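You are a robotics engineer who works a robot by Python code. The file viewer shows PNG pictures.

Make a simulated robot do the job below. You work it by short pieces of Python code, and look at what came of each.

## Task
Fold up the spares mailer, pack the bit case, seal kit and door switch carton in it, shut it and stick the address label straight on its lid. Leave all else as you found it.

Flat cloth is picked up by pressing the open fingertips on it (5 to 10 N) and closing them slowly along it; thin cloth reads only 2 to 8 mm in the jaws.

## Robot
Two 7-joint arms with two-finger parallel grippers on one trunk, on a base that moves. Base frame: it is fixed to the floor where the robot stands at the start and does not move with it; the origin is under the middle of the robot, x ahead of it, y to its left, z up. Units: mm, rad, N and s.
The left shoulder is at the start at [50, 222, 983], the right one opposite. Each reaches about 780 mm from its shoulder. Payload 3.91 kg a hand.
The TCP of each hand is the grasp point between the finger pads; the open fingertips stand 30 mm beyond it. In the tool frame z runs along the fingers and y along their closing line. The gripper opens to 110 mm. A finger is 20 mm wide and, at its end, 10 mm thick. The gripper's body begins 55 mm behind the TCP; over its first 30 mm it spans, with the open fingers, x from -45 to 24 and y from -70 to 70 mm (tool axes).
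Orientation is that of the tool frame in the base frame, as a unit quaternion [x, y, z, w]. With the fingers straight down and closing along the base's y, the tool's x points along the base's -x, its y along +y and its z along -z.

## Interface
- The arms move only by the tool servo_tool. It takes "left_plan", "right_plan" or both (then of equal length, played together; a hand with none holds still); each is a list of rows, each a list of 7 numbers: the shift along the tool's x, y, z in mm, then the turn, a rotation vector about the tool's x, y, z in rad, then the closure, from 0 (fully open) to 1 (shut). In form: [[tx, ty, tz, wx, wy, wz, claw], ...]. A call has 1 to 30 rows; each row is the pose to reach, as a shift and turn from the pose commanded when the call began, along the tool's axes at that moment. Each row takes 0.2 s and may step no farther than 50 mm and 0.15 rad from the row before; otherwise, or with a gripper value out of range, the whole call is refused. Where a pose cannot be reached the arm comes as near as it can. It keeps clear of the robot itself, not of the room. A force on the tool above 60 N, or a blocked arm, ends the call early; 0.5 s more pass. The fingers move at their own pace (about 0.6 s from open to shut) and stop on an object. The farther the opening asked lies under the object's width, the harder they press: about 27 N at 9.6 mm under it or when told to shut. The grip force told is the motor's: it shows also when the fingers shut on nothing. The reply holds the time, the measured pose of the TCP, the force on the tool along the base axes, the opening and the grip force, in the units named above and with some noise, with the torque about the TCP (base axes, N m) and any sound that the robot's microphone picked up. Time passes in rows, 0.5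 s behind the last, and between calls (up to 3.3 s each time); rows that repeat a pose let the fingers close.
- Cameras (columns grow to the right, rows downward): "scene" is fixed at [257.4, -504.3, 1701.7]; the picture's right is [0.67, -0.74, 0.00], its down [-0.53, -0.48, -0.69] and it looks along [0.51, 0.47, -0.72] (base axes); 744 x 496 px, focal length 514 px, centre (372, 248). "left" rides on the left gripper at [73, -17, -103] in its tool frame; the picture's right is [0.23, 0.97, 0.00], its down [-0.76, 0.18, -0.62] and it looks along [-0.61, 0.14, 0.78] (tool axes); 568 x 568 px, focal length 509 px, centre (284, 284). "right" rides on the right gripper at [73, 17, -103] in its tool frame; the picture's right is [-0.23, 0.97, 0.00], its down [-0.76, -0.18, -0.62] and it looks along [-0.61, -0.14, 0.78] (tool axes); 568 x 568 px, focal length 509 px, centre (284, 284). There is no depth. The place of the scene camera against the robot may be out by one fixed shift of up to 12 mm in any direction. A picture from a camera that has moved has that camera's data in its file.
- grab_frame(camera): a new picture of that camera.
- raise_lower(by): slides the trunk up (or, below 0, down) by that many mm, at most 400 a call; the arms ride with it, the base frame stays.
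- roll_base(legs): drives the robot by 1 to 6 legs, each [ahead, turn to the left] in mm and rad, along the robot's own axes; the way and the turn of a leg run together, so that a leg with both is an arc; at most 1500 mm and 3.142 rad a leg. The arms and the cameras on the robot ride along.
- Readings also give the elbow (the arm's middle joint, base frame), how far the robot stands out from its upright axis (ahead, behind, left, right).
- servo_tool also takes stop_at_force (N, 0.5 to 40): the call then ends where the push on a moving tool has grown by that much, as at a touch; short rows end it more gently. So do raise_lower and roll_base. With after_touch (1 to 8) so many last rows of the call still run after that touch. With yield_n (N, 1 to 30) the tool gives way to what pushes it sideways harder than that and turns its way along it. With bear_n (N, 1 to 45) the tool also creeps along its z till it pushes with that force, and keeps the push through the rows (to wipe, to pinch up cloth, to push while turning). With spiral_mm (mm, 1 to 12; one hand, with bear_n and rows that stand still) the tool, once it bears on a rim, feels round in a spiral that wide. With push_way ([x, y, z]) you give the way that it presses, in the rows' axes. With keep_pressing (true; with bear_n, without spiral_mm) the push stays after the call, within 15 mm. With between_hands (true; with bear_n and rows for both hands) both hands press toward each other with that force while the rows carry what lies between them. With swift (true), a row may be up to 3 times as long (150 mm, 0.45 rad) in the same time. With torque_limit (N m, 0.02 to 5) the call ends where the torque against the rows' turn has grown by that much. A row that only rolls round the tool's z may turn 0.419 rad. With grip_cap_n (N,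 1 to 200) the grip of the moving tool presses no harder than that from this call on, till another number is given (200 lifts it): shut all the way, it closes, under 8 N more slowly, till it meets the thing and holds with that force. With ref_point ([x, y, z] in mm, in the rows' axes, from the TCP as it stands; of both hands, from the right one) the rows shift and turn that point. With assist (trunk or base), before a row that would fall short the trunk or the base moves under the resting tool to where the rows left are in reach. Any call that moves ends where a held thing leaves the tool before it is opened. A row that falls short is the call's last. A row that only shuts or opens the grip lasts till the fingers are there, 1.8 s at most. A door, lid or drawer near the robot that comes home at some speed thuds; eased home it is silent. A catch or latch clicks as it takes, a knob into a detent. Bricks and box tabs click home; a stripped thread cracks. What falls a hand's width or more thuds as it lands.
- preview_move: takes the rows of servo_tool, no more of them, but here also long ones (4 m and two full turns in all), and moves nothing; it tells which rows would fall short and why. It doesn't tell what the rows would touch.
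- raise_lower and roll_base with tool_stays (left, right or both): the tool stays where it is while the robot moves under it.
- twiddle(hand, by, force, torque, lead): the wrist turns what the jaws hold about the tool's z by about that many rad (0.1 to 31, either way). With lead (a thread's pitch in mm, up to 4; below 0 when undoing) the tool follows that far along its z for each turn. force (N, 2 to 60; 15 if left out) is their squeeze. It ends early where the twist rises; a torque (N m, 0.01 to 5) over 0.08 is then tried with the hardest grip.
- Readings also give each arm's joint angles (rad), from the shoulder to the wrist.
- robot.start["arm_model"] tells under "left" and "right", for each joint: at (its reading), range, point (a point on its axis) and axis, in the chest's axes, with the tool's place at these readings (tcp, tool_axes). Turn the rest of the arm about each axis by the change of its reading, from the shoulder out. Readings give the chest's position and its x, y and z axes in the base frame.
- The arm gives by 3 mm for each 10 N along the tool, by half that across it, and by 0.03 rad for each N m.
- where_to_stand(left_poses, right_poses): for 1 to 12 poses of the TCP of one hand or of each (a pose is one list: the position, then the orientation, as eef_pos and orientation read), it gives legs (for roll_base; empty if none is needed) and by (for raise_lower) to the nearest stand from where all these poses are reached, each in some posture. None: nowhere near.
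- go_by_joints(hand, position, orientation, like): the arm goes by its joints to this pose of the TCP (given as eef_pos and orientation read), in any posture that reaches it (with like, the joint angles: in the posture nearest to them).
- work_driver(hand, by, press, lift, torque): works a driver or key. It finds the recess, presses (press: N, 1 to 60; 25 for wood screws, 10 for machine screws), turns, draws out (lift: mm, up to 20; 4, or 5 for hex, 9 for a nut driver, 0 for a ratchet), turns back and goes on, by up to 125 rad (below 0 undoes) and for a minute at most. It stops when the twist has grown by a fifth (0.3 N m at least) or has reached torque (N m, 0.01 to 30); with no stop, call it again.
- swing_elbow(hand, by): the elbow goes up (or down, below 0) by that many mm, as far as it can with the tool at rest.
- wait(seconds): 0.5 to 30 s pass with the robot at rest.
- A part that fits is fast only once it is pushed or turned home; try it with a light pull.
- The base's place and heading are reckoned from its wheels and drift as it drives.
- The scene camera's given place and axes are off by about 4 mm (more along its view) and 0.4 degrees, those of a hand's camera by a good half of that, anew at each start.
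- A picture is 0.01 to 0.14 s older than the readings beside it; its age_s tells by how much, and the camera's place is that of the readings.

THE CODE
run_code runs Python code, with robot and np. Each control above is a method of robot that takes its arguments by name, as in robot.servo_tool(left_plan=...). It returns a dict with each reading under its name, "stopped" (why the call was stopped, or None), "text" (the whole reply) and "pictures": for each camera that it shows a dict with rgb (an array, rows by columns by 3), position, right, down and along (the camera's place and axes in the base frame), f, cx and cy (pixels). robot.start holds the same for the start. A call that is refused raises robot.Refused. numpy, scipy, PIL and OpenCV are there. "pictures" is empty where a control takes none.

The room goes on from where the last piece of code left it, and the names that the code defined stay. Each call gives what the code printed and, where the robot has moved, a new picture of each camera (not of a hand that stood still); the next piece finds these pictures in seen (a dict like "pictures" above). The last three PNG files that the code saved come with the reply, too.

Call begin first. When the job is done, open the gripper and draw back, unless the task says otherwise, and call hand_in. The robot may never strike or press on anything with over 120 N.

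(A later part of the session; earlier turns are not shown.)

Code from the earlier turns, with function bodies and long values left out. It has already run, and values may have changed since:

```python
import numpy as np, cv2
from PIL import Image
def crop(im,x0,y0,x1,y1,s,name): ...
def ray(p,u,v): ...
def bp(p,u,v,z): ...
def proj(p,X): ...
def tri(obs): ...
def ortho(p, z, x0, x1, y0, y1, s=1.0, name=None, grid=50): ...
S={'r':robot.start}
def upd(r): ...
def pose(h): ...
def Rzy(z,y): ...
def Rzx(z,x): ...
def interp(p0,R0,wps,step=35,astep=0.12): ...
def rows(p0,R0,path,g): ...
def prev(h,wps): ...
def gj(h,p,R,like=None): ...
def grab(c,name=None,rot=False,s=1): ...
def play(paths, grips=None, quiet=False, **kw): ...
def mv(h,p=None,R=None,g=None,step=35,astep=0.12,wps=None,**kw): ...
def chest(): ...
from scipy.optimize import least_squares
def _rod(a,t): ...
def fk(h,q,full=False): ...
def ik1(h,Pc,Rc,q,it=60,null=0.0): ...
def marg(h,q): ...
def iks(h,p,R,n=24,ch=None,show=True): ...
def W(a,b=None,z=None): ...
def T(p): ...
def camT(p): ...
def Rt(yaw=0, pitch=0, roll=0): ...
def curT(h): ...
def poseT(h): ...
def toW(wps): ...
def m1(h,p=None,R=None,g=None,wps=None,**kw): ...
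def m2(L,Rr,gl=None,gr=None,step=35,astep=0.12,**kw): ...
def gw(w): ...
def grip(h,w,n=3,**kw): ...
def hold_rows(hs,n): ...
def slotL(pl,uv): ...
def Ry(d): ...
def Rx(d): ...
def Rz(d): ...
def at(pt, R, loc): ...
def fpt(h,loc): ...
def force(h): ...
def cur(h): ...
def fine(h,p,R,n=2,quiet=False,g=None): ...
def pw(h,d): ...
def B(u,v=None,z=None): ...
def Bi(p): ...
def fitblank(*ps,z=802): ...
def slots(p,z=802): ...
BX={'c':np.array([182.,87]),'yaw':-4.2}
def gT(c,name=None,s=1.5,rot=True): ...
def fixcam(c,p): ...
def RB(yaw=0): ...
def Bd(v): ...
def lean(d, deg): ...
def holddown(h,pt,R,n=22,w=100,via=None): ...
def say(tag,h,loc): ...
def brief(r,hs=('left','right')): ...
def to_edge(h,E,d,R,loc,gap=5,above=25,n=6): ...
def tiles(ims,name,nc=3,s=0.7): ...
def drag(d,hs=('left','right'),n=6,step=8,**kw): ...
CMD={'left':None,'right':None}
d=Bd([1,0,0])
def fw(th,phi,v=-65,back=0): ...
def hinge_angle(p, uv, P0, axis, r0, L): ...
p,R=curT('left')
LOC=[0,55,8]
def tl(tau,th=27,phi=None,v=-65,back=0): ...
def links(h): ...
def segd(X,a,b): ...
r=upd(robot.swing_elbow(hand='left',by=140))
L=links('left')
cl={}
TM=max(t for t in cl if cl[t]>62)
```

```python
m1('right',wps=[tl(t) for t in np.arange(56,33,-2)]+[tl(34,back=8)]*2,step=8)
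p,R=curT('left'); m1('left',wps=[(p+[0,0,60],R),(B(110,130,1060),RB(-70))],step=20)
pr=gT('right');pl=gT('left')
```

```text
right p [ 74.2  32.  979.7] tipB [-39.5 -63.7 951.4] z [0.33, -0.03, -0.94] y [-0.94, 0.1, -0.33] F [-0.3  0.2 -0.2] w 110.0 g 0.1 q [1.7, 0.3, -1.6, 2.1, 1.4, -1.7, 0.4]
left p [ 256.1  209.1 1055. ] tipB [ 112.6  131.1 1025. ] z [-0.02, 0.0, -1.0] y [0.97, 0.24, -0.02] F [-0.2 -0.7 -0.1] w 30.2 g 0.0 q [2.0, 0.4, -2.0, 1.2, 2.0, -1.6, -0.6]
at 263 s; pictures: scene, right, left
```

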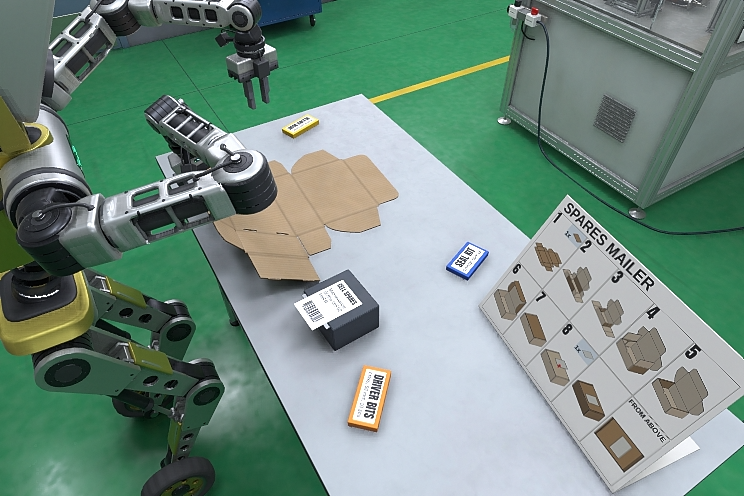

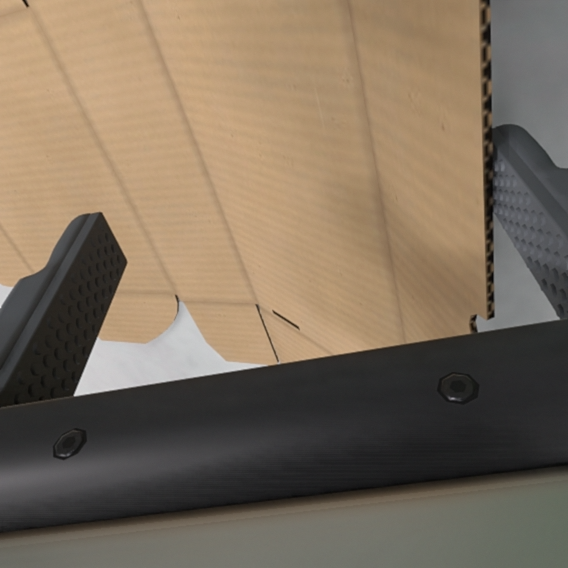

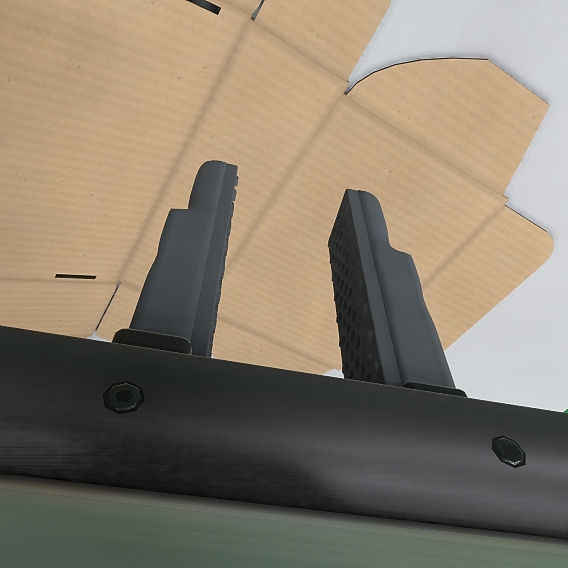

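```python
for uv in [(252,20),(346,94),(487,58),(549,104),(504,196),(507,206),(553,240),(118,283),(332,371),(420,62),(385,68)]: print(uv,Bi(bp(pl,*uv,802)))
m1('left',B(40,230,1040),RB(-70),quiet=True)
m1('right',wps=[tl(t,back=8) for t in np.arange(32,15,-2)]+[tl(16,back=8)]*2,step=8)
```

```text
(252, 20) [ 87.5 124.9 802. ]
(346, 94) [164.8 120.7 802. ]
(487, 58) [227.7 189.6 802. ]
(549, 104) [285.4 191.8 802. ]
(504, 196) [313.8 125.8 802. ]
(507, 206) [322.4 121.  802. ]
(553, 240) [377.8 119.8 802. ]
(118, 283) [  95.6 -122.4  802. ]
(332, 371) [ 321.  -108.4  802. ]
(420, 62) [192.9 163.9 802. ]
(385, 68) [176.2 148.4 802. ]
right p [ 32.5  36.6 924.7] tipB [-78.6 -63.4 897.6] z [0.42, -0.04, -0.9] y [-0.9, 0.09, -0.43] F [-0.8 -0.1  0.3] w 110.0 g 0.1 q [1.6, 0.2, -1.7, 2.3, 1.2, -1.7, 0.6]
at 269 s; pictures: scene, right, left
```

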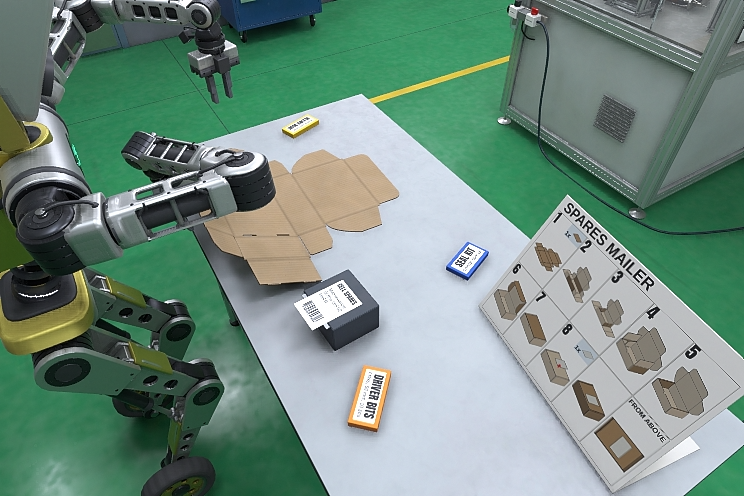

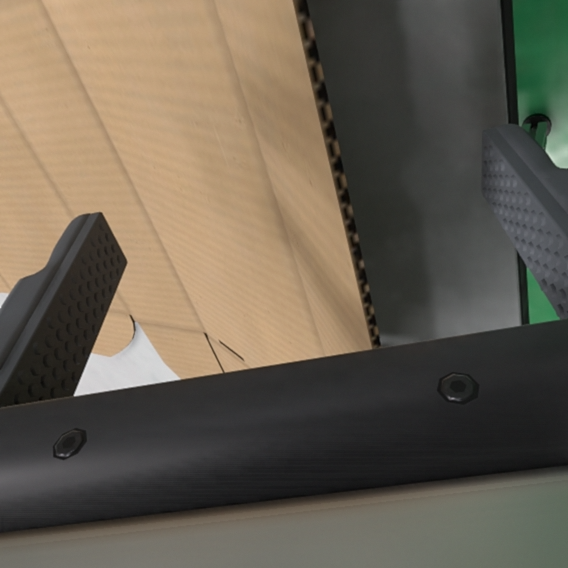

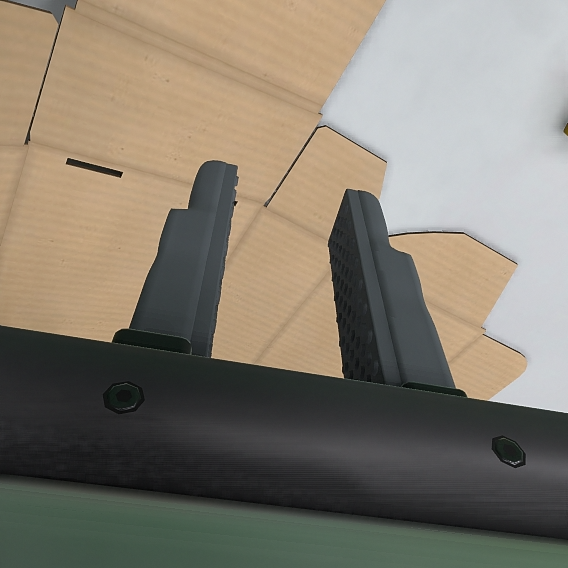

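```python
pl=gT('left');pr=gT('right')
c=B(10,-1.3,0); BX['c']=c[:2];BX['yaw']+=1.87; d=Bd([1,0,0]); print(BX)
print(Bi(bp(pl,266,205,802)),Bi(bp(pr,206,333,802)))
print(hinge_angle(pl,(28,143),B(80.5,0,802),Bd([0,1,0]),Bd([-1,0,0]),162))
print(Bi(fpt('right',[0,-55,30])),Bi(fpt('right',[0,55,30])))
```

```text
{'c': array([139.8,  88. ]), 'yaw': np.float64(-4.059075838522146)}
[ 83.2 125.9 802. ] [ 78.  117.2 802. ]
[(27.8, 130.0), (0.4, 82.5)]
[-40.9 -60.9 921. ] [-140.3  -57.6  874.1]
at 269 s; pictures: none, as the robot has not moved
```

```python
p,R=curT('right'); m1('right',wps=[(p+[15,0,85],R),([110,-170,1030],RB(30))],step=25,quiet=True)
def fl(tau,r=125,up=0,ln=0,v=15):
    t=np.radians(tau); R=lean(d,ln)*RB(0)
    return at(B(80.5-r*np.cos(t),v,802+r*np.sin(t)+up+10*np.sin(np.radians(max(tau,ln)))),R,[0,0,30])
m1('left',wps=[fl(28,up=110),fl(28,up=15)],g=gw(100),step=25,quiet=True)
fine('left',*fl(28,up=12),n=1,quiet=True)
m1('left',wps=[fl(t,up=2,ln=min(22,max(0,(22-t)))) for t in np.arange(28,-1,-2)],step=6)
play(hold_rows(('left',),7),bear_n=22,keep_pressing=True,push_way=pw('left',[0,0,-1]))
```

```text
left p [ 86.8 107.3 835.6] tipB [-43.   15.7 807.8] z [0.37, -0.02, -0.93] y [0.06, 1.0, 0.0] F [ 0.   0.2 -0.2] w 99.7 g 0.1 q [1.8, 0.3, -2.3, 2.2, 1.0, -1.1, 2.0]
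left p [ 85.3 106.8 833.7] tipB [-44.3  15.  806. ] z [0.38, -0.02, -0.92] y [0.06, 1.0, -0.0] F [-2.5  3.2 20.5] w 99.2 g 0.1 q [1.8, 0.3, -2.3, 2.2, 1.0, -1.1, 2.0]
at 282 s; pictures: scene, right, left
```

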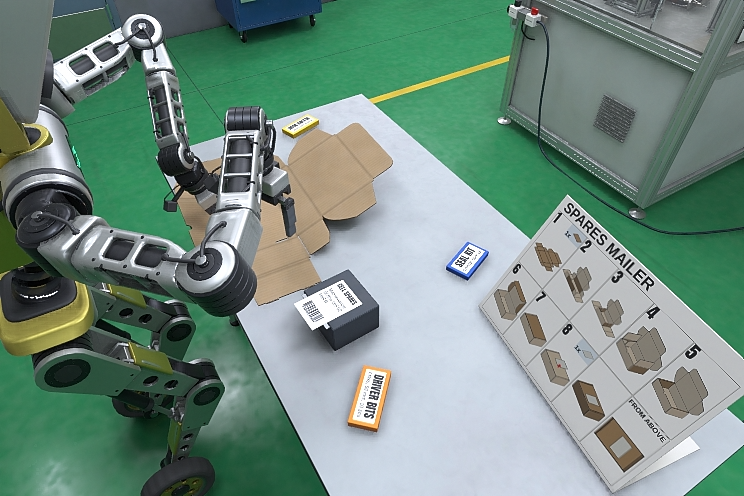

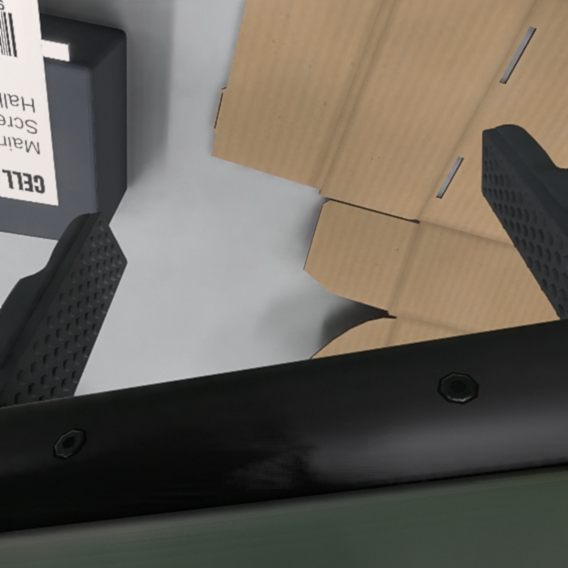

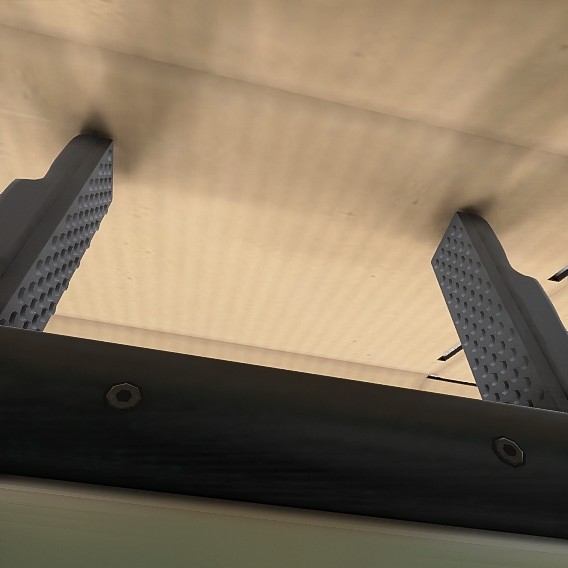

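```python
ANG=dict(front=23,back=26,lid=0,tuck=0,dustL=0,dustR=0,eFL=0,eFR=0,eBL=0,eBR=0,L1=0,L2=0,L3=0,R1=0,R2=0,R3=0)
def child(fr,off,out,ang):
    # fr=(origin,ex,ey,n); hinge at origin+off (in ex,ey); out = in-plane outward direction; returns frame with ex=outward, ey=along hinge
    o,ex,ey,n=fr; o2=o+ex*off[0]+ey*off[1]; e=ex*out[0]+ey*out[1]; t=np.radians(ang)
    al=ey if out[0] else ex
    return (o2,e*np.cos(t)+n*np.sin(t),al,n*np.cos(t)-e*np.sin(t))
EAR=[(0,1.5),(74,1.5),(76,5),(76,58),(52,72),(0,75)]
DUST=[(0,1),(15,4),(31,12),(46,28),(70,63),(70,121),(4,149),(0,149)]
def frames(A=None):
    A={**ANG,**(A or {})}; F={}; I=np.eye(3)
    F['floor']=(np.array([0,0,801.5]),I[0],I[1],I[2])
    F['front']=child(F['floor'],(-80.5,0),(-1,0),A['front']); F['back']=child(F['floor'],(80.5,0),(1,0),A['back'])
    F['lid']=child(F['back'],(76,0),(1,0),A['lid']); F['tuck']=child(F['lid'],(158,0),(1,0),A['tuck'])
    for k,s in(('L',1),('R',-1)):
        F['eF'+k]=child(F['front'],(0,123*s),(0,s),A['eF'+k]); F['eB'+k]=child(F['back'],(0,123*s),(0,s),A['eB'+k])
        F['dust'+k]=child(F['lid'],(0,116.5*s),(0,s),A['dust'+k])
        F[k+'1']=child(F['floor'],(0,125*s),(0,s),A[k+'1']); F[k+'2']=child(F[k+'1'],(77,0),(1,0),A[k+'2']); F[k+'3']=child(F[k+'2'],(6,0),(1,0),A[k+'3'])
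    return F
POLY={'floor':[(-80.5,-125),(80.5,-125),(80.5,125),(-80.5,125)],'front':[(0,-123),(76,-123),(76,123),(0,123)],'back':[(0,-123),(76,-123),(76,123),(0,123)],
 'lid':[(0,-116.5),(158,-116.5),(158,116.5),(0,116.5)],'tuck':[(0,-116),(55,-116),(68,-104),(68,104),(55,116),(0,116)]}
for k in 'LR':
    POLY['eF'+k]=EAR;POLY['eB'+k]=EAR;POLY['dust'+k]=DUST
    POLY[k+'1']=[(0,-81.5),(77,-81.5),(77,81.5),(0,81.5)];POLY[k+'2']=[(0,-78),(6,-78),(6,78),(0,78)];POLY[k+'3']=[(0,-78),(76,-75),(76,75),(0,78)]
def PP(name,x,y,n=0,A=None):
    o,ex,ey,nn=frames(A)[name]; return B(o+ex*x+ey*y+nn*n)
def overlay(p,name=None,A=None,box=None,s=2,only=None,rot=False):
    F=frames(A); x0,y0,x1,y1=box or (0,0,p['rgb'].shape[1],p['rgb'].shape[0])
    im=cv2.resize(np.ascontiguousarray(p['rgb'][y0:y1,x0:x1]),None,fx=s,fy=s,interpolation=cv2.INTER_CUBIC)
    for k,pl in POLY.items():
        if only and k not in only: continue
        o,ex,ey,n=F[k]; X=np.array([B(o+ex*x+ey*y) for x,y in pl]); X=np.vstack([X,X[:1]])
        X=np.vstack([np.linspace(X[i],X[i+1],8) for i in range(len(X)-1)]); ok=(X-p['position'])@p['along']>15
        uv=(proj(p,X)-[x0,y0]+.5)*s
        for i in range(len(X)-1):
            if ok[i] and ok[i+1]: cv2.line(im,tuple(map(int,uv[i])),tuple(map(int,uv[i+1])),(255,0,0),1,cv2.LINE_AA)
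    if rot: im=im[::-1,::-1]
    if name: Image.fromarray(im).save(name)
    return im
SB=(140,60,440,330)
pr=gT('right');fitblank(pr);d=Bd([1,0,0])
ps=gT('scene'); overlay(ps,'a.png',box=SB,s=4);overlay(pr,'b.png');
```

```text
blank [136.   82.7  -4.1] slots [2, 3] res [ 0.4  0.  -0.4 -0.4 -0.   0.3]
at 282 s; pictures: a.png, b.png
```

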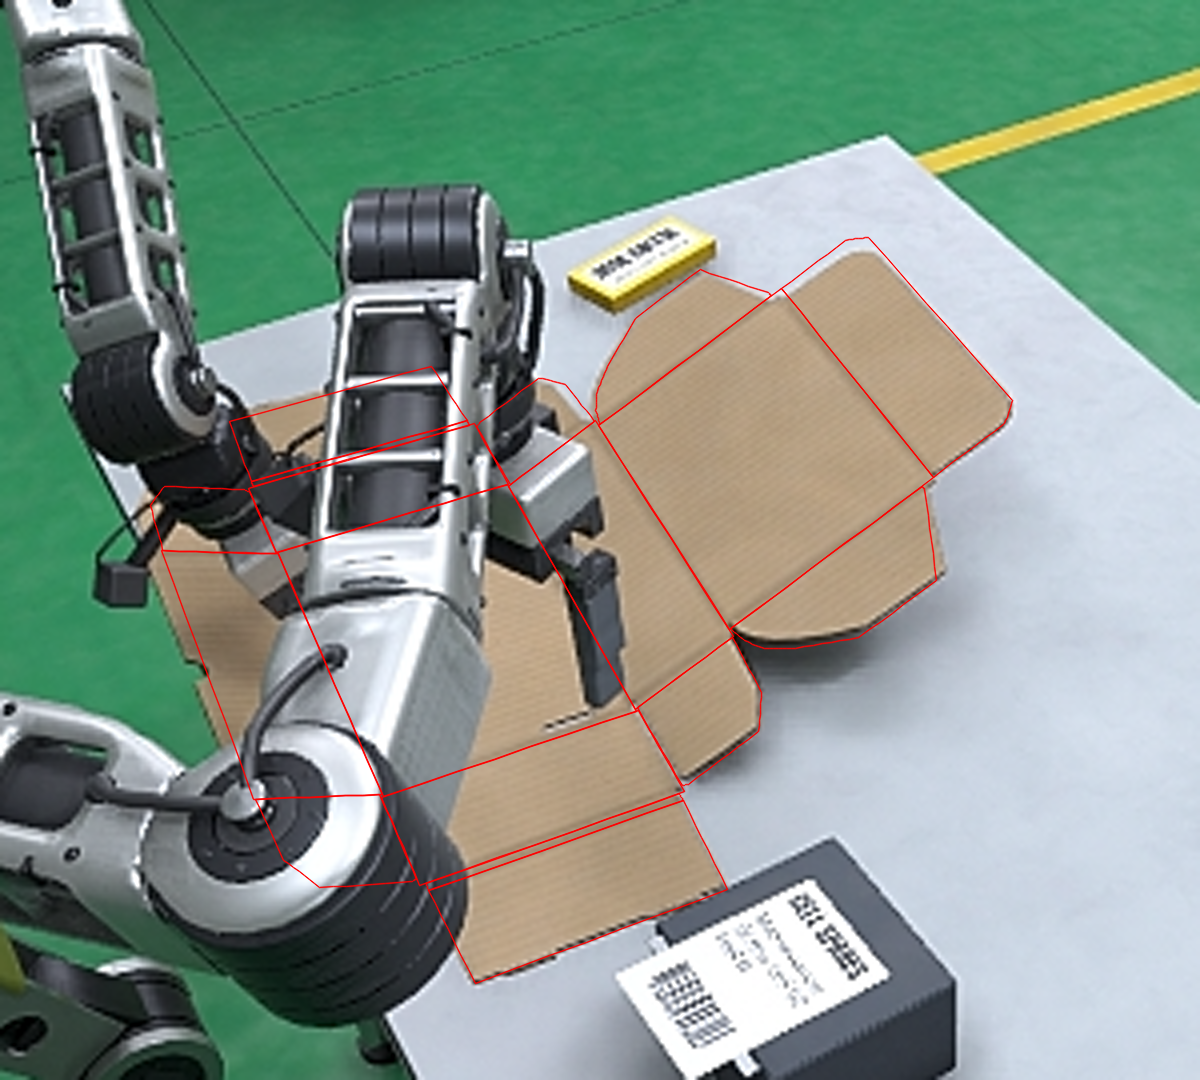

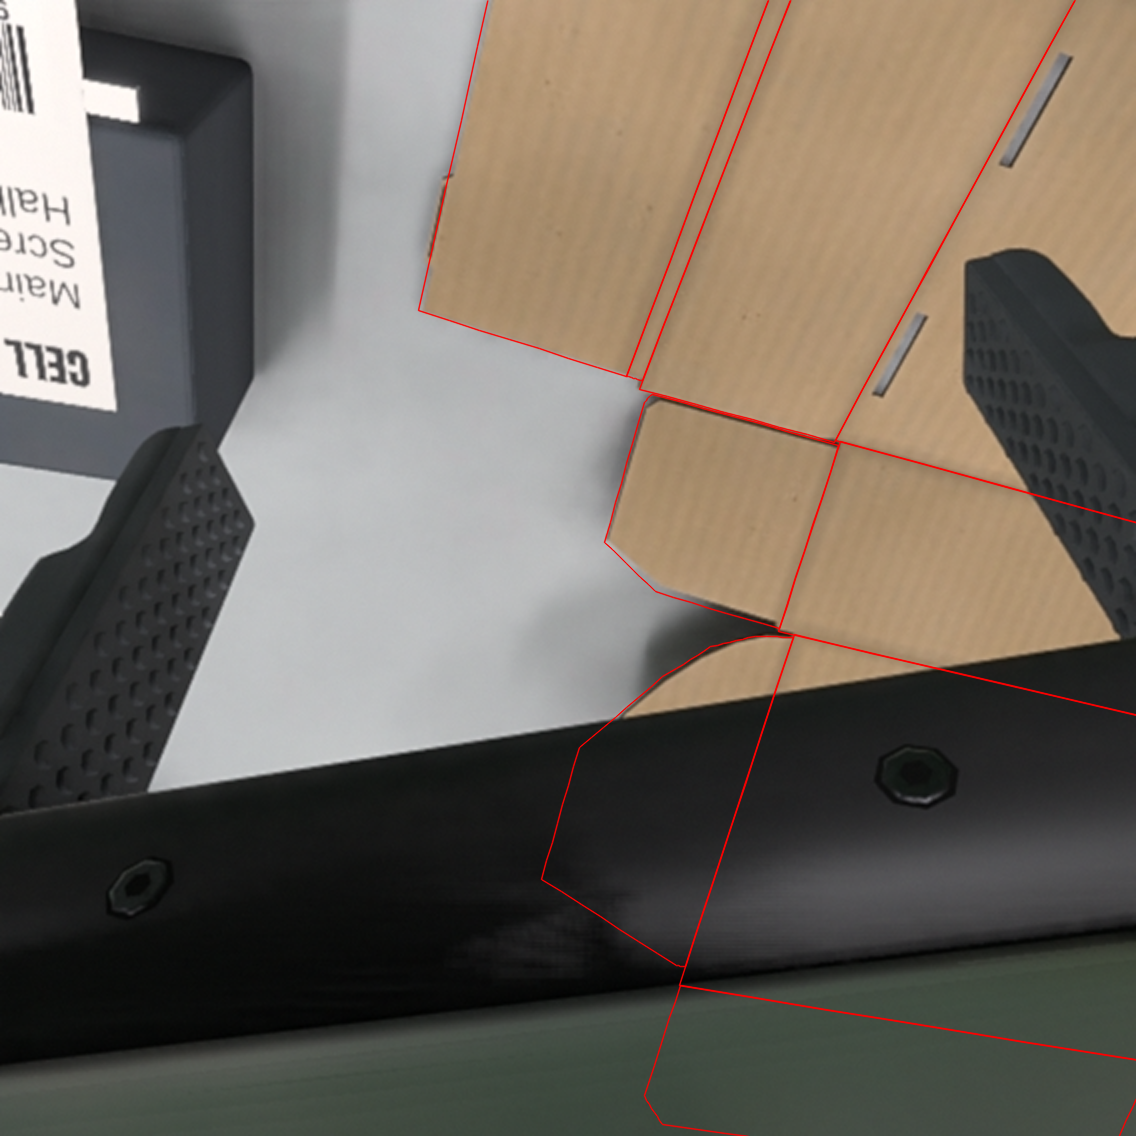

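```python
def simpath(h,wps,q=None,null=0.15,verbose=True):
    c,A=chest(); q=np.array(S['r'][h+'_joint angles']) if q is None else q; worst=(0,9)
    for p,R in interp(*cur(h),toW(wps),40,0.2):
        q,err=ik1(h,A.T@(p-c),A.T@R.as_matrix(),q,20,null); worst=(max(worst[0],err),min(worst[1],marg(h,q)))
    if verbose: print('sim',h,'err %.1f margin %.2f'%worst,np.round(q,2).tolist(),'elbowB',Bi(T(A@fk(h,q,True)[2][3]+c)))
    return q
RR=Rzx(Bd([0.27,0.84,-0.47]),Bd([-1,0,0])); LR=[0,0,8]
def bk(th,out=0,n=-16): return at(PP('dustR',70+out,75,n,{'back':th,'lid':0,'dustR':0}),RR,LR)
p,R=bk(26,out=40,n=-20)
w=[(p+[-10,-10,110],R),(p,R),bk(26,n=-21)]
simpath('right',w); simpath('right',w+[bk(t) for t in range(30,130,10)])
print(p,Bi(p))
m1('right',wps=w[:2],g=gw(2),step=25)
```

```text
sim right err 0.0 margin 0.39 [0.96, 0.57, -0.94, 0.88, 2.08, -1.01, 0.03] elbowB [-107.4 -410.4  986.6]
sim right err 0.0 margin 0.39 [0.6, 1.25, -0.81, 2.11, 1.94, -0.63, 0.63] elbowB [-243.4 -551.9 1043.9]
[ 341.8 -165.7  853.5] [ 222.8 -233.2  853.5]
right p [ 341.7 -164.   853.2] tipB [ 230.8 -206.3  839.2] z [0.33, 0.82, -0.47] y [0.03, 0.49, 0.87] F [ 0.2 -0.3  0.2] w 0.0 g 19.8 q [1.0, 0.7, -1.1, 0.8, 2.3, -1.0, -0.1]
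at 286 s; pictures: scene, right
```

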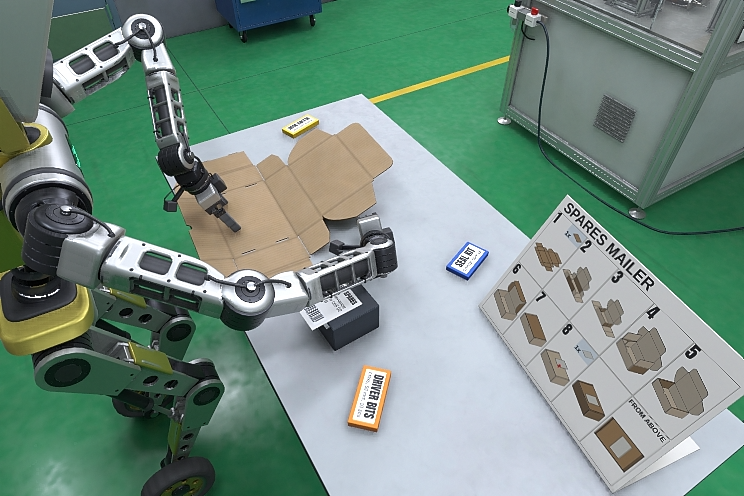

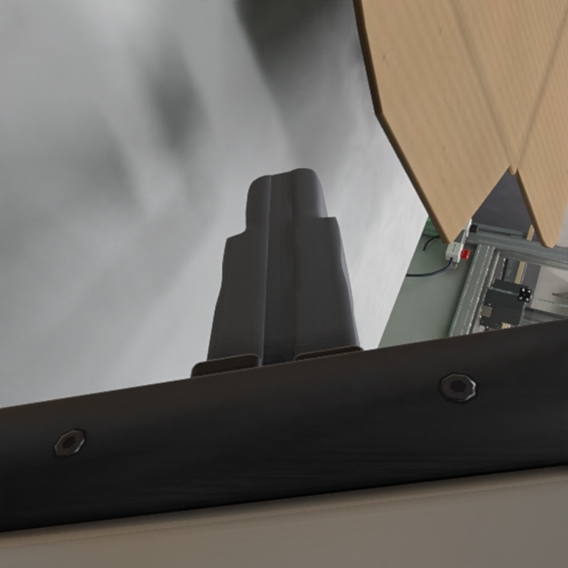

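```python
print(links('right'))
m1('right',wps=[bk(26,out=-4,n=-24)],step=8)
m1('right',wps=[bk(t,out=-4) for t in range(27,71,3)]+[bk(70,out=-4)]*3,step=10); print(links('right'))
ANG['back']=68; overlay(gT('scene'),'a.png',box=SB,s=3);
```

```text
[array([-336.5, -279.9, 1125.5]), array([-106.9, -428.8, 1006.8]), array([ 171.8, -391.2,  941.5]), array([ 223.5, -231.4,  852.6])]
right p [ 346.9 -121.6  849.6] tipB [ 233.  -163.6  835.6] z [0.33, 0.82, -0.47] y [0.03, 0.48, 0.87] F [-0.4 -0.4 -0.9] w 0.0 g 19.9 q [1.0, 0.6, -1.2, 0.9, 2.3, -0.9, -0.1]
right p [ 268.6 -115.8  939.9] tipB [ 154.6 -163.4  925.9] z [0.33, 0.82, -0.47] y [0.03, 0.49, 0.87] F [ 0.8  0.8 -3. ] w 0.0 g 19.8 q [1.1, 1.0, -1.2, 1.5, 2.2, -0.7, 0.4]
[array([-336.7, -280. , 1125.8]), array([-149.9, -500.3, 1051.3]), array([  94.1, -347.7, 1029. ]), array([ 146. , -188.2,  939.8])]
at 292 s; pictures: scene, right, a.png
```

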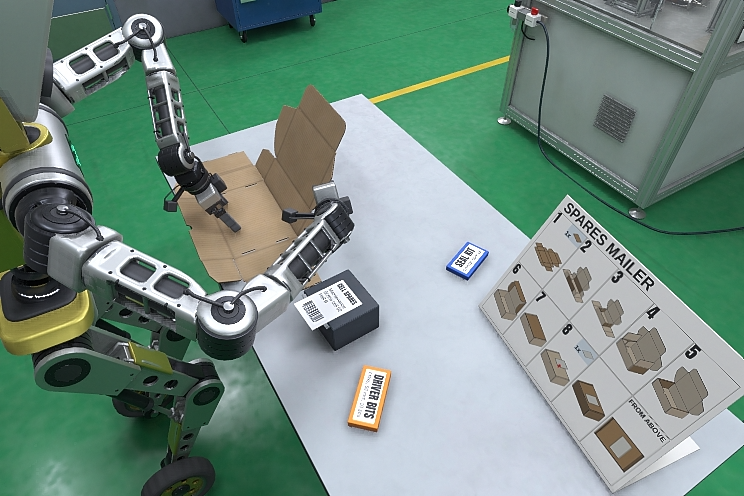

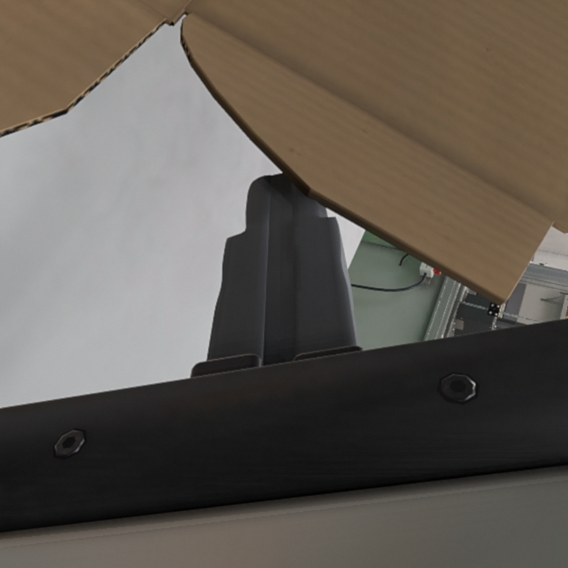

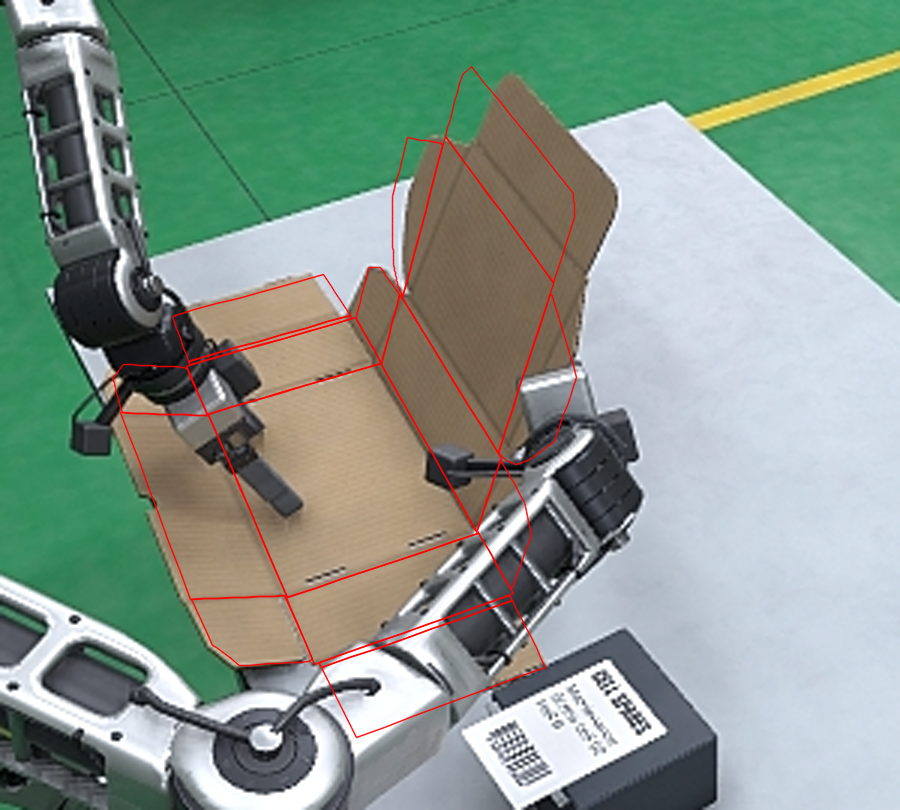

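```python
def bk2(th,x=38,n=-13,fn=0.12):
    t=np.radians(th); nn=np.array([-np.sin(t),0,np.cos(t)])
    fu=(fn+0.45*nn[2])/nn[0]; f=np.array([fu,0.85,-0.45])
    return at(PP('dustR',x,85,n,{'back':th,'lid':0,'dustR':0}),Rzx(Bd(f),Bd([-1,0,0])),[0,0,30])
w=[bk2(66,x=48,n=-22,fn=-0.15),bk2(68,n=-18,fn=0)]+[bk2(t) for t in range(72,101,4)]
simpath('right',w)
m1('right',wps=w+[w[-1]]*3,step=8,astep=0.06); print(links('right'))
ANG['back']=97; overlay(gT('scene'),'a.png',box=(140,20,440,330),s=3);
```

```text
sim right err 0.0 margin 0.41 [0.91, 0.96, -0.87, 1.67, 2.16, -1.16, 0.48] elbowB [-165.8 -502.4 1024.2]
right p [ 188.3 -102.3  975. ] tipB [  64.1 -154.4  960.8] z [0.02, 0.88, -0.47] y [0.04, 0.47, 0.88] F [ 1.3 -1.2 -2. ] w 0.0 g 19.3 q [1.1, 1.0, -1.2, 1.7, 2.3, -1.0, 0.4]
[array([-336.7, -280.1, 1125.7]), array([-162.6, -513.8, 1062.2]), array([  74.3, -348.9, 1064.3]), array([  66.9, -181.5,  974.8])]
at 297 s; pictures: scene, right, a.png
```

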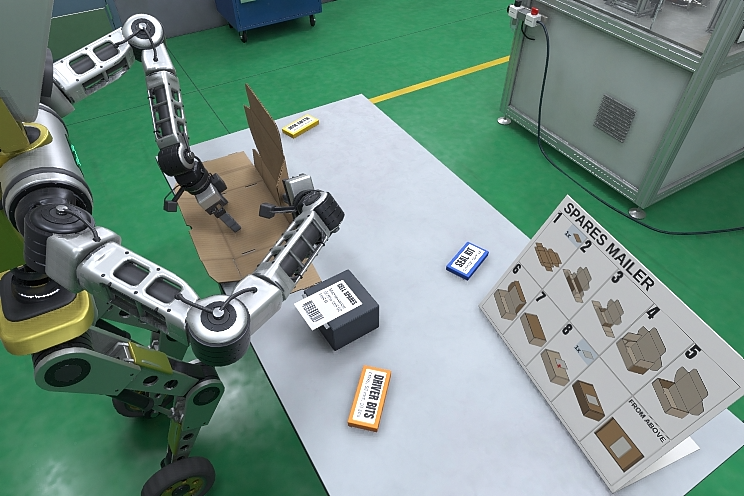

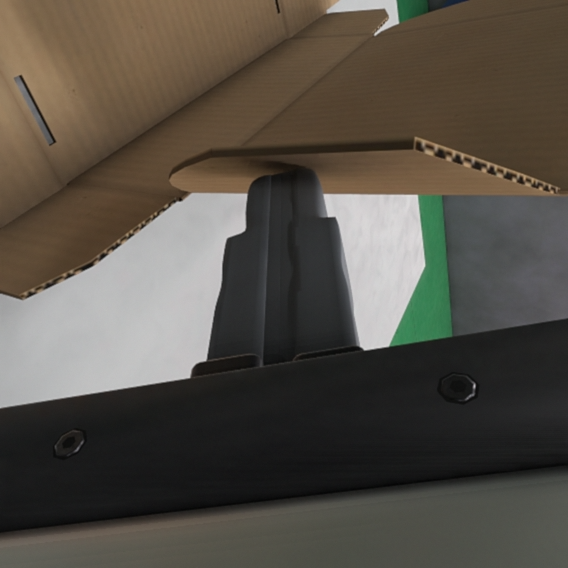

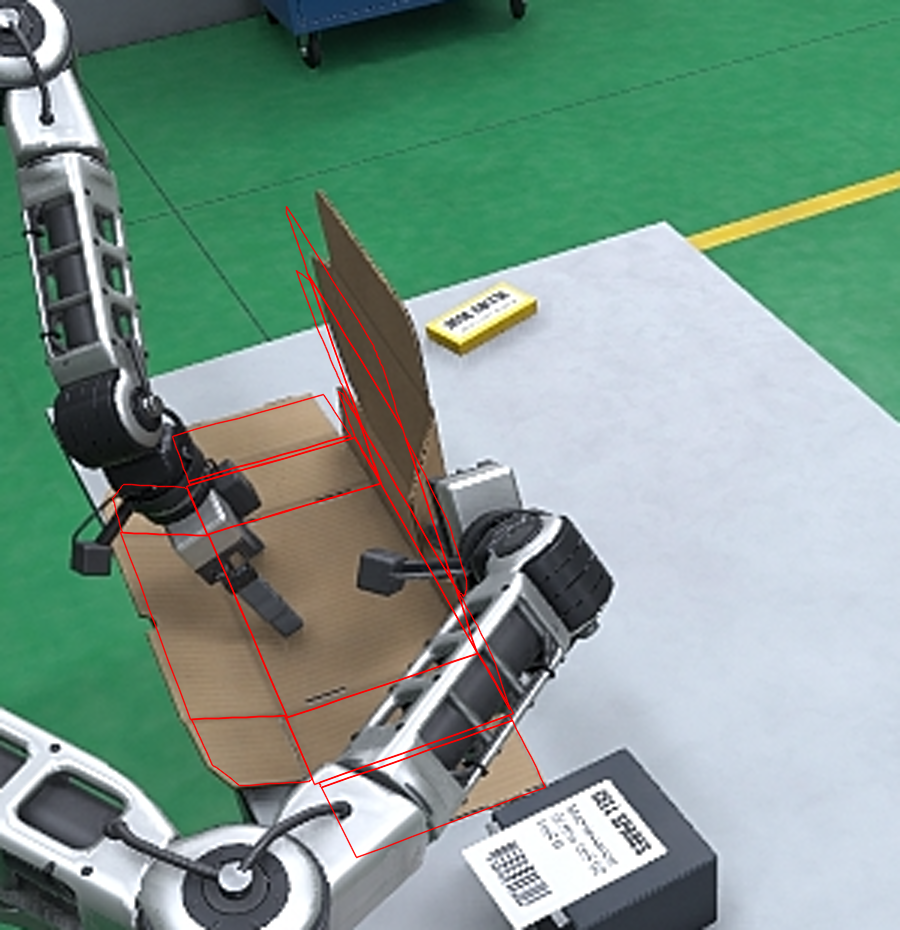

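```python
w=[bk2(88,x=38,n=-20,fn=0.25),bk2(86,x=-12,n=-20,fn=0.33)]+[bk2(t,x=-12,n=-12,fn=0.33) for t in range(88,121,4)]
simpath('right',w)
m1('right',wps=w+[w[-1]]*5,step=8,astep=0.06); brief(S['r'],('left',))
ANG['back']=119; overlay(gT('scene'),'a.png',box=(140,20,440,330),s=3);
m1('right',wps=[bk2(t,x=-12,n=-12,fn=0.33) for t in range(116,75,-8)],step=15,quiet=True); upd(robot.wait(seconds=2))
ANG['back']=90; overlay(gT('scene'),'b.png',box=(140,20,440,330),s=3);
```

```text
sim right err 0.0 margin 0.46 [0.85, 0.93, -0.9, 1.86, 2.09, -1.06, 0.59] elbowB [-167.3 -496.7 1010.1]
right p [142.2 -47.4 960.4] tipB [  11.7 -103.   946.4] z [-0.06, 0.88, -0.47] y [0.03, 0.47, 0.88] F [-0.5 -0.4  0.5] w 0.0 g 19.5 q [1.1, 1.0, -1.2, 1.9, 2.3, -0.9, 0.5]
left p [ 85.5 106.7 833.7] tipB [-40.6  20.4 806. ] z [0.38, -0.02, -0.92] y [0.06, 1.0, -0.0] F [-3.1  2.2 21.3] w 99.2 g 0.1 q [1.8, 0.3, -2.3, 2.2, 1.0, -1.1, 2.0]
at 310 s; pictures: scene, right, a.png, b.png
```

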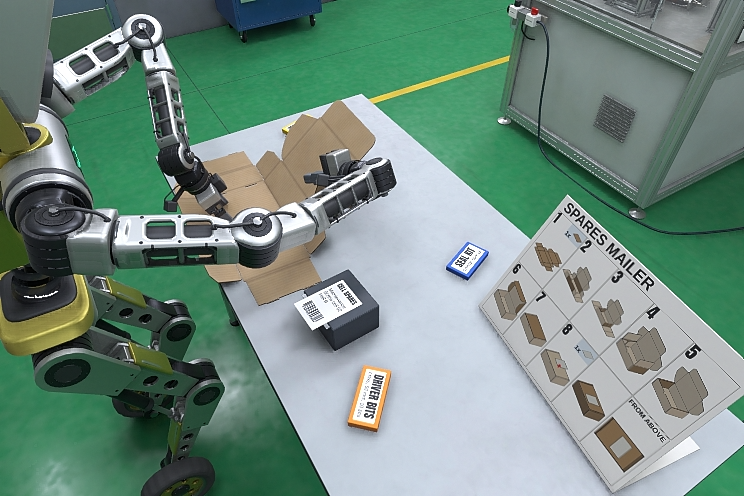

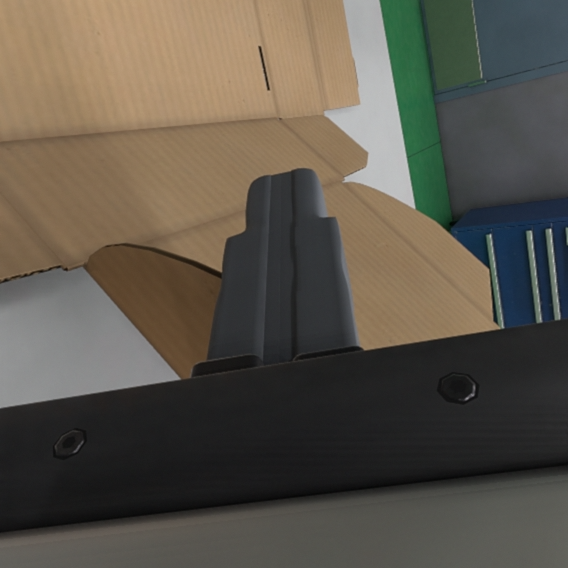

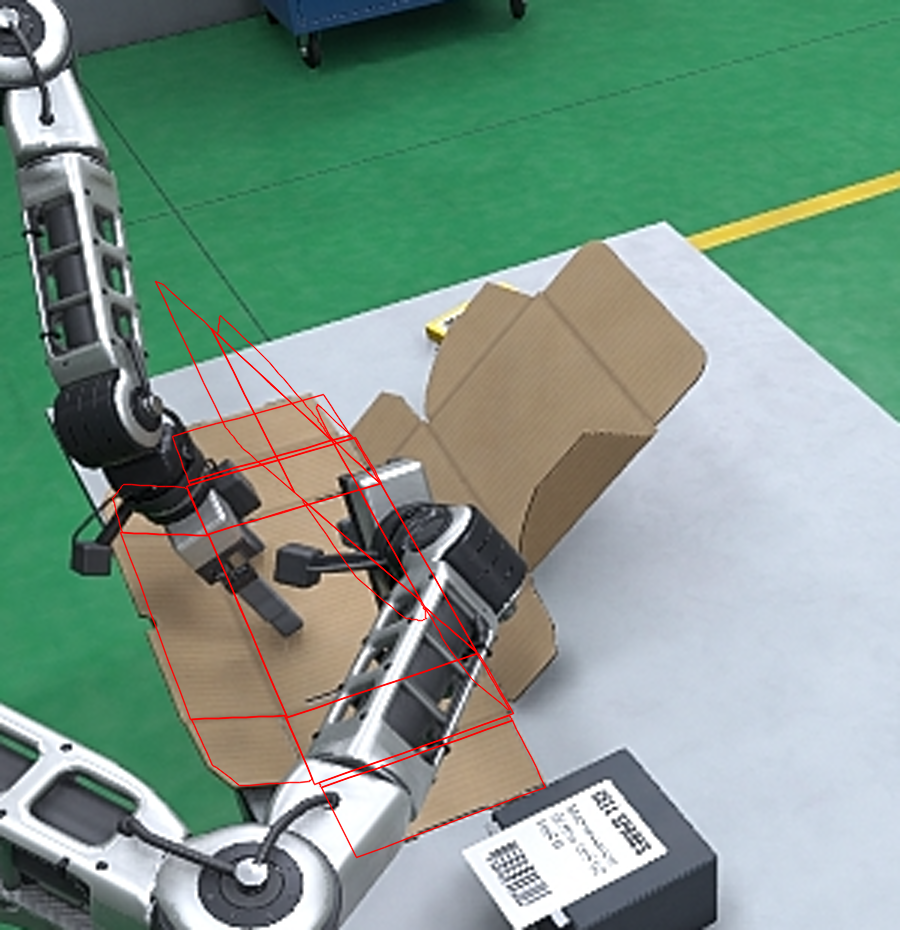

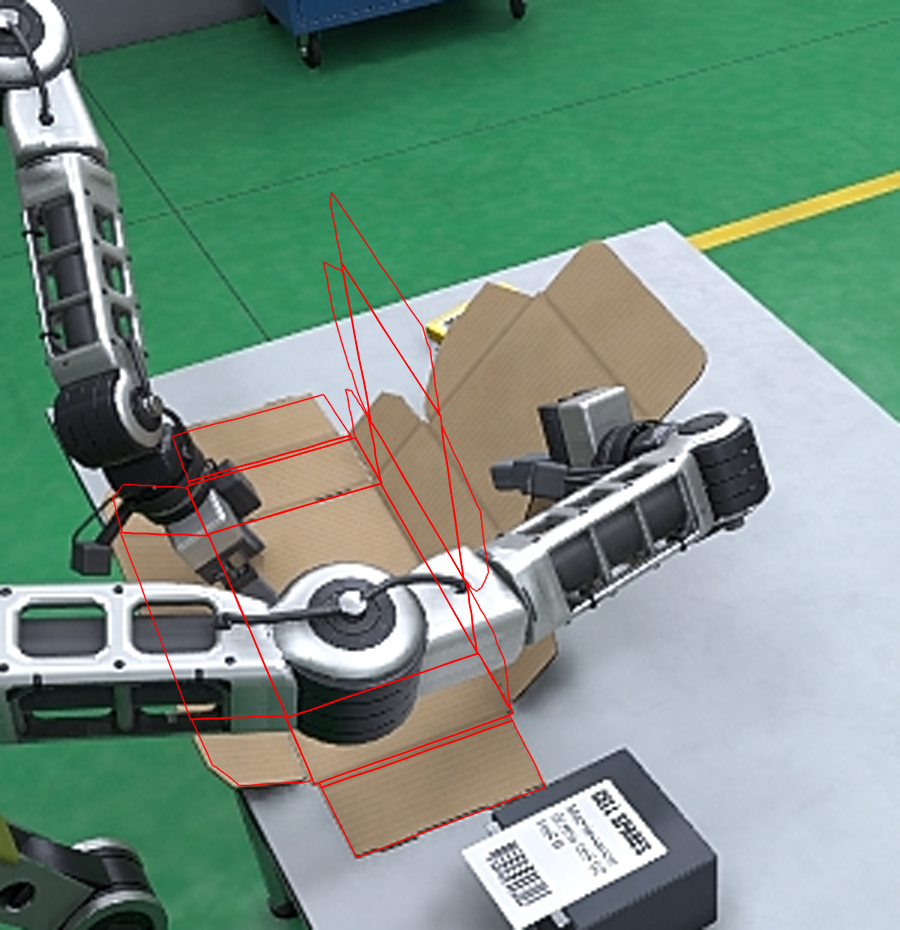

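```python
p,R=curT('right')
m1('right',wps=[(p+Bd([-70,0,30]),R),(B(0,-250,1030),lean(Bd([0.3,1,0]),25)*RB(30))],step=25,g=0)
upd(robot.wait(seconds=1));CMD['right']=None
ps=gT('scene');pr=gT('right')
def fitang(obs,keys,pose=False):
    # obs: (picture,panel,x,y,(u,v))
    def res(x):
        A=dict(zip(keys,x)); return np.concatenate([proj(p,PP(n,a,b,0,A))-np.array(uv) for p,n,a,b,uv in obs])
    s=least_squares(res,[ANG[k] for k in keys]); ANG.update(dict(zip(keys,map(float,s.x)))); print({k:round(ANG[k],1) for k in keys},'res',s.fun)
def sc(x,y,box=(140,20),s=3): return (x/s+box[0]-.5,y/s+box[1]-.5)
ANG['back']=45;ANG['dustR']=50
fitang([(ps,'lid',158,-116,sc(657,428)),(ps,'lid',0,116,sc(430,421)),(ps,'lid',158,116,sc(543,294)),(ps,'dustR',70,121,sc(585,433))],['back','lid','dustR'])
overlay(ps,'a.png',box=(140,20,440,330),s=3);
```

```text
right p [ 117.8 -164.5 1028.1] tipB [   3.3 -235.9 1000.9] z [0.16, 0.39, -0.91] y [-0.46, 0.84, 0.28] F [0.2 0.1 0.1] w 110.1 g 0.1 q [1.5, 1.2, -1.2, 2.1, 1.8, -1.4, 0.4]
{'back': 48.8, 'lid': -9.8, 'dustR': 80.9} res [ 0.2  3.  -0.9  0.9  0.5  0.2 -2.4  2. ]
at 314 s; pictures: scene, right, a.png
```

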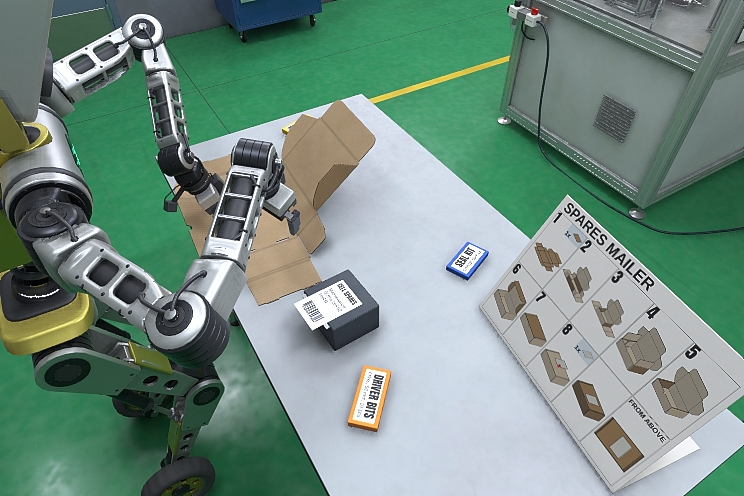

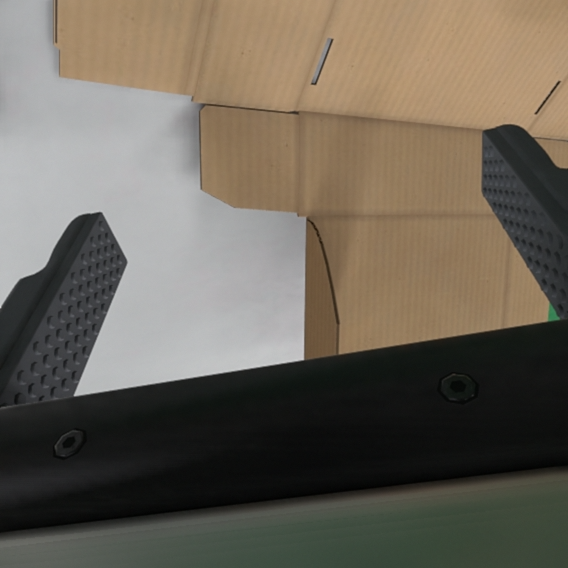

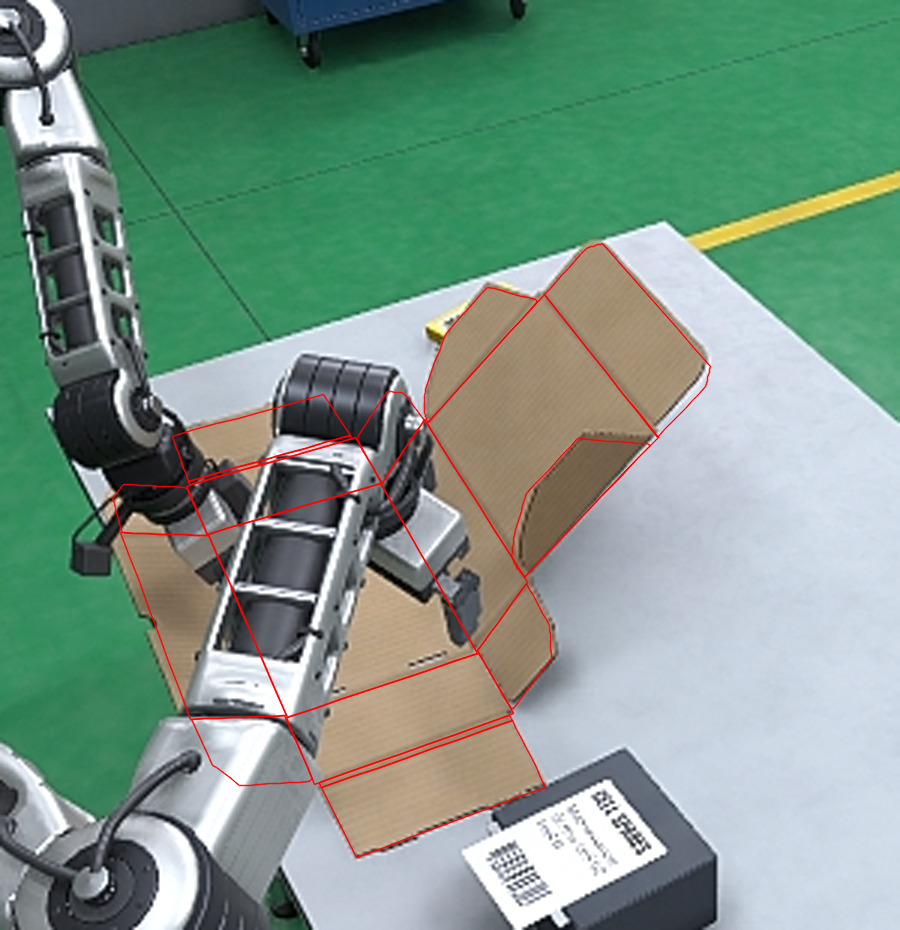

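```python
fitblank(pr); d=Bd([1,0,0])
fitang([(pr,'eBR',76,58,(201,189)),(pr,'eBR',52,72,(235,207)),(pr,'lid',0,-116.5,(307,217)),(pr,'dustR',70,63,(338,323)),(ps,'lid',158,-116,sc(657,428)),(ps,'lid',158,116,sc(543,294))],['back','lid','dustR'])
overlay(pr,'a.png');
```

```text
blank [135.9  81.1  -3.9] slots [2] res [0. 0. 0.]
{'back': 46.5, 'lid': -6.2, 'dustR': 75.2} res [-0.3  0.7  0.4  4.1  2.2 -0.4 -0.1 -1.6  0.5  3.   0.5  0.2]
at 314 s; pictures: a.png
```

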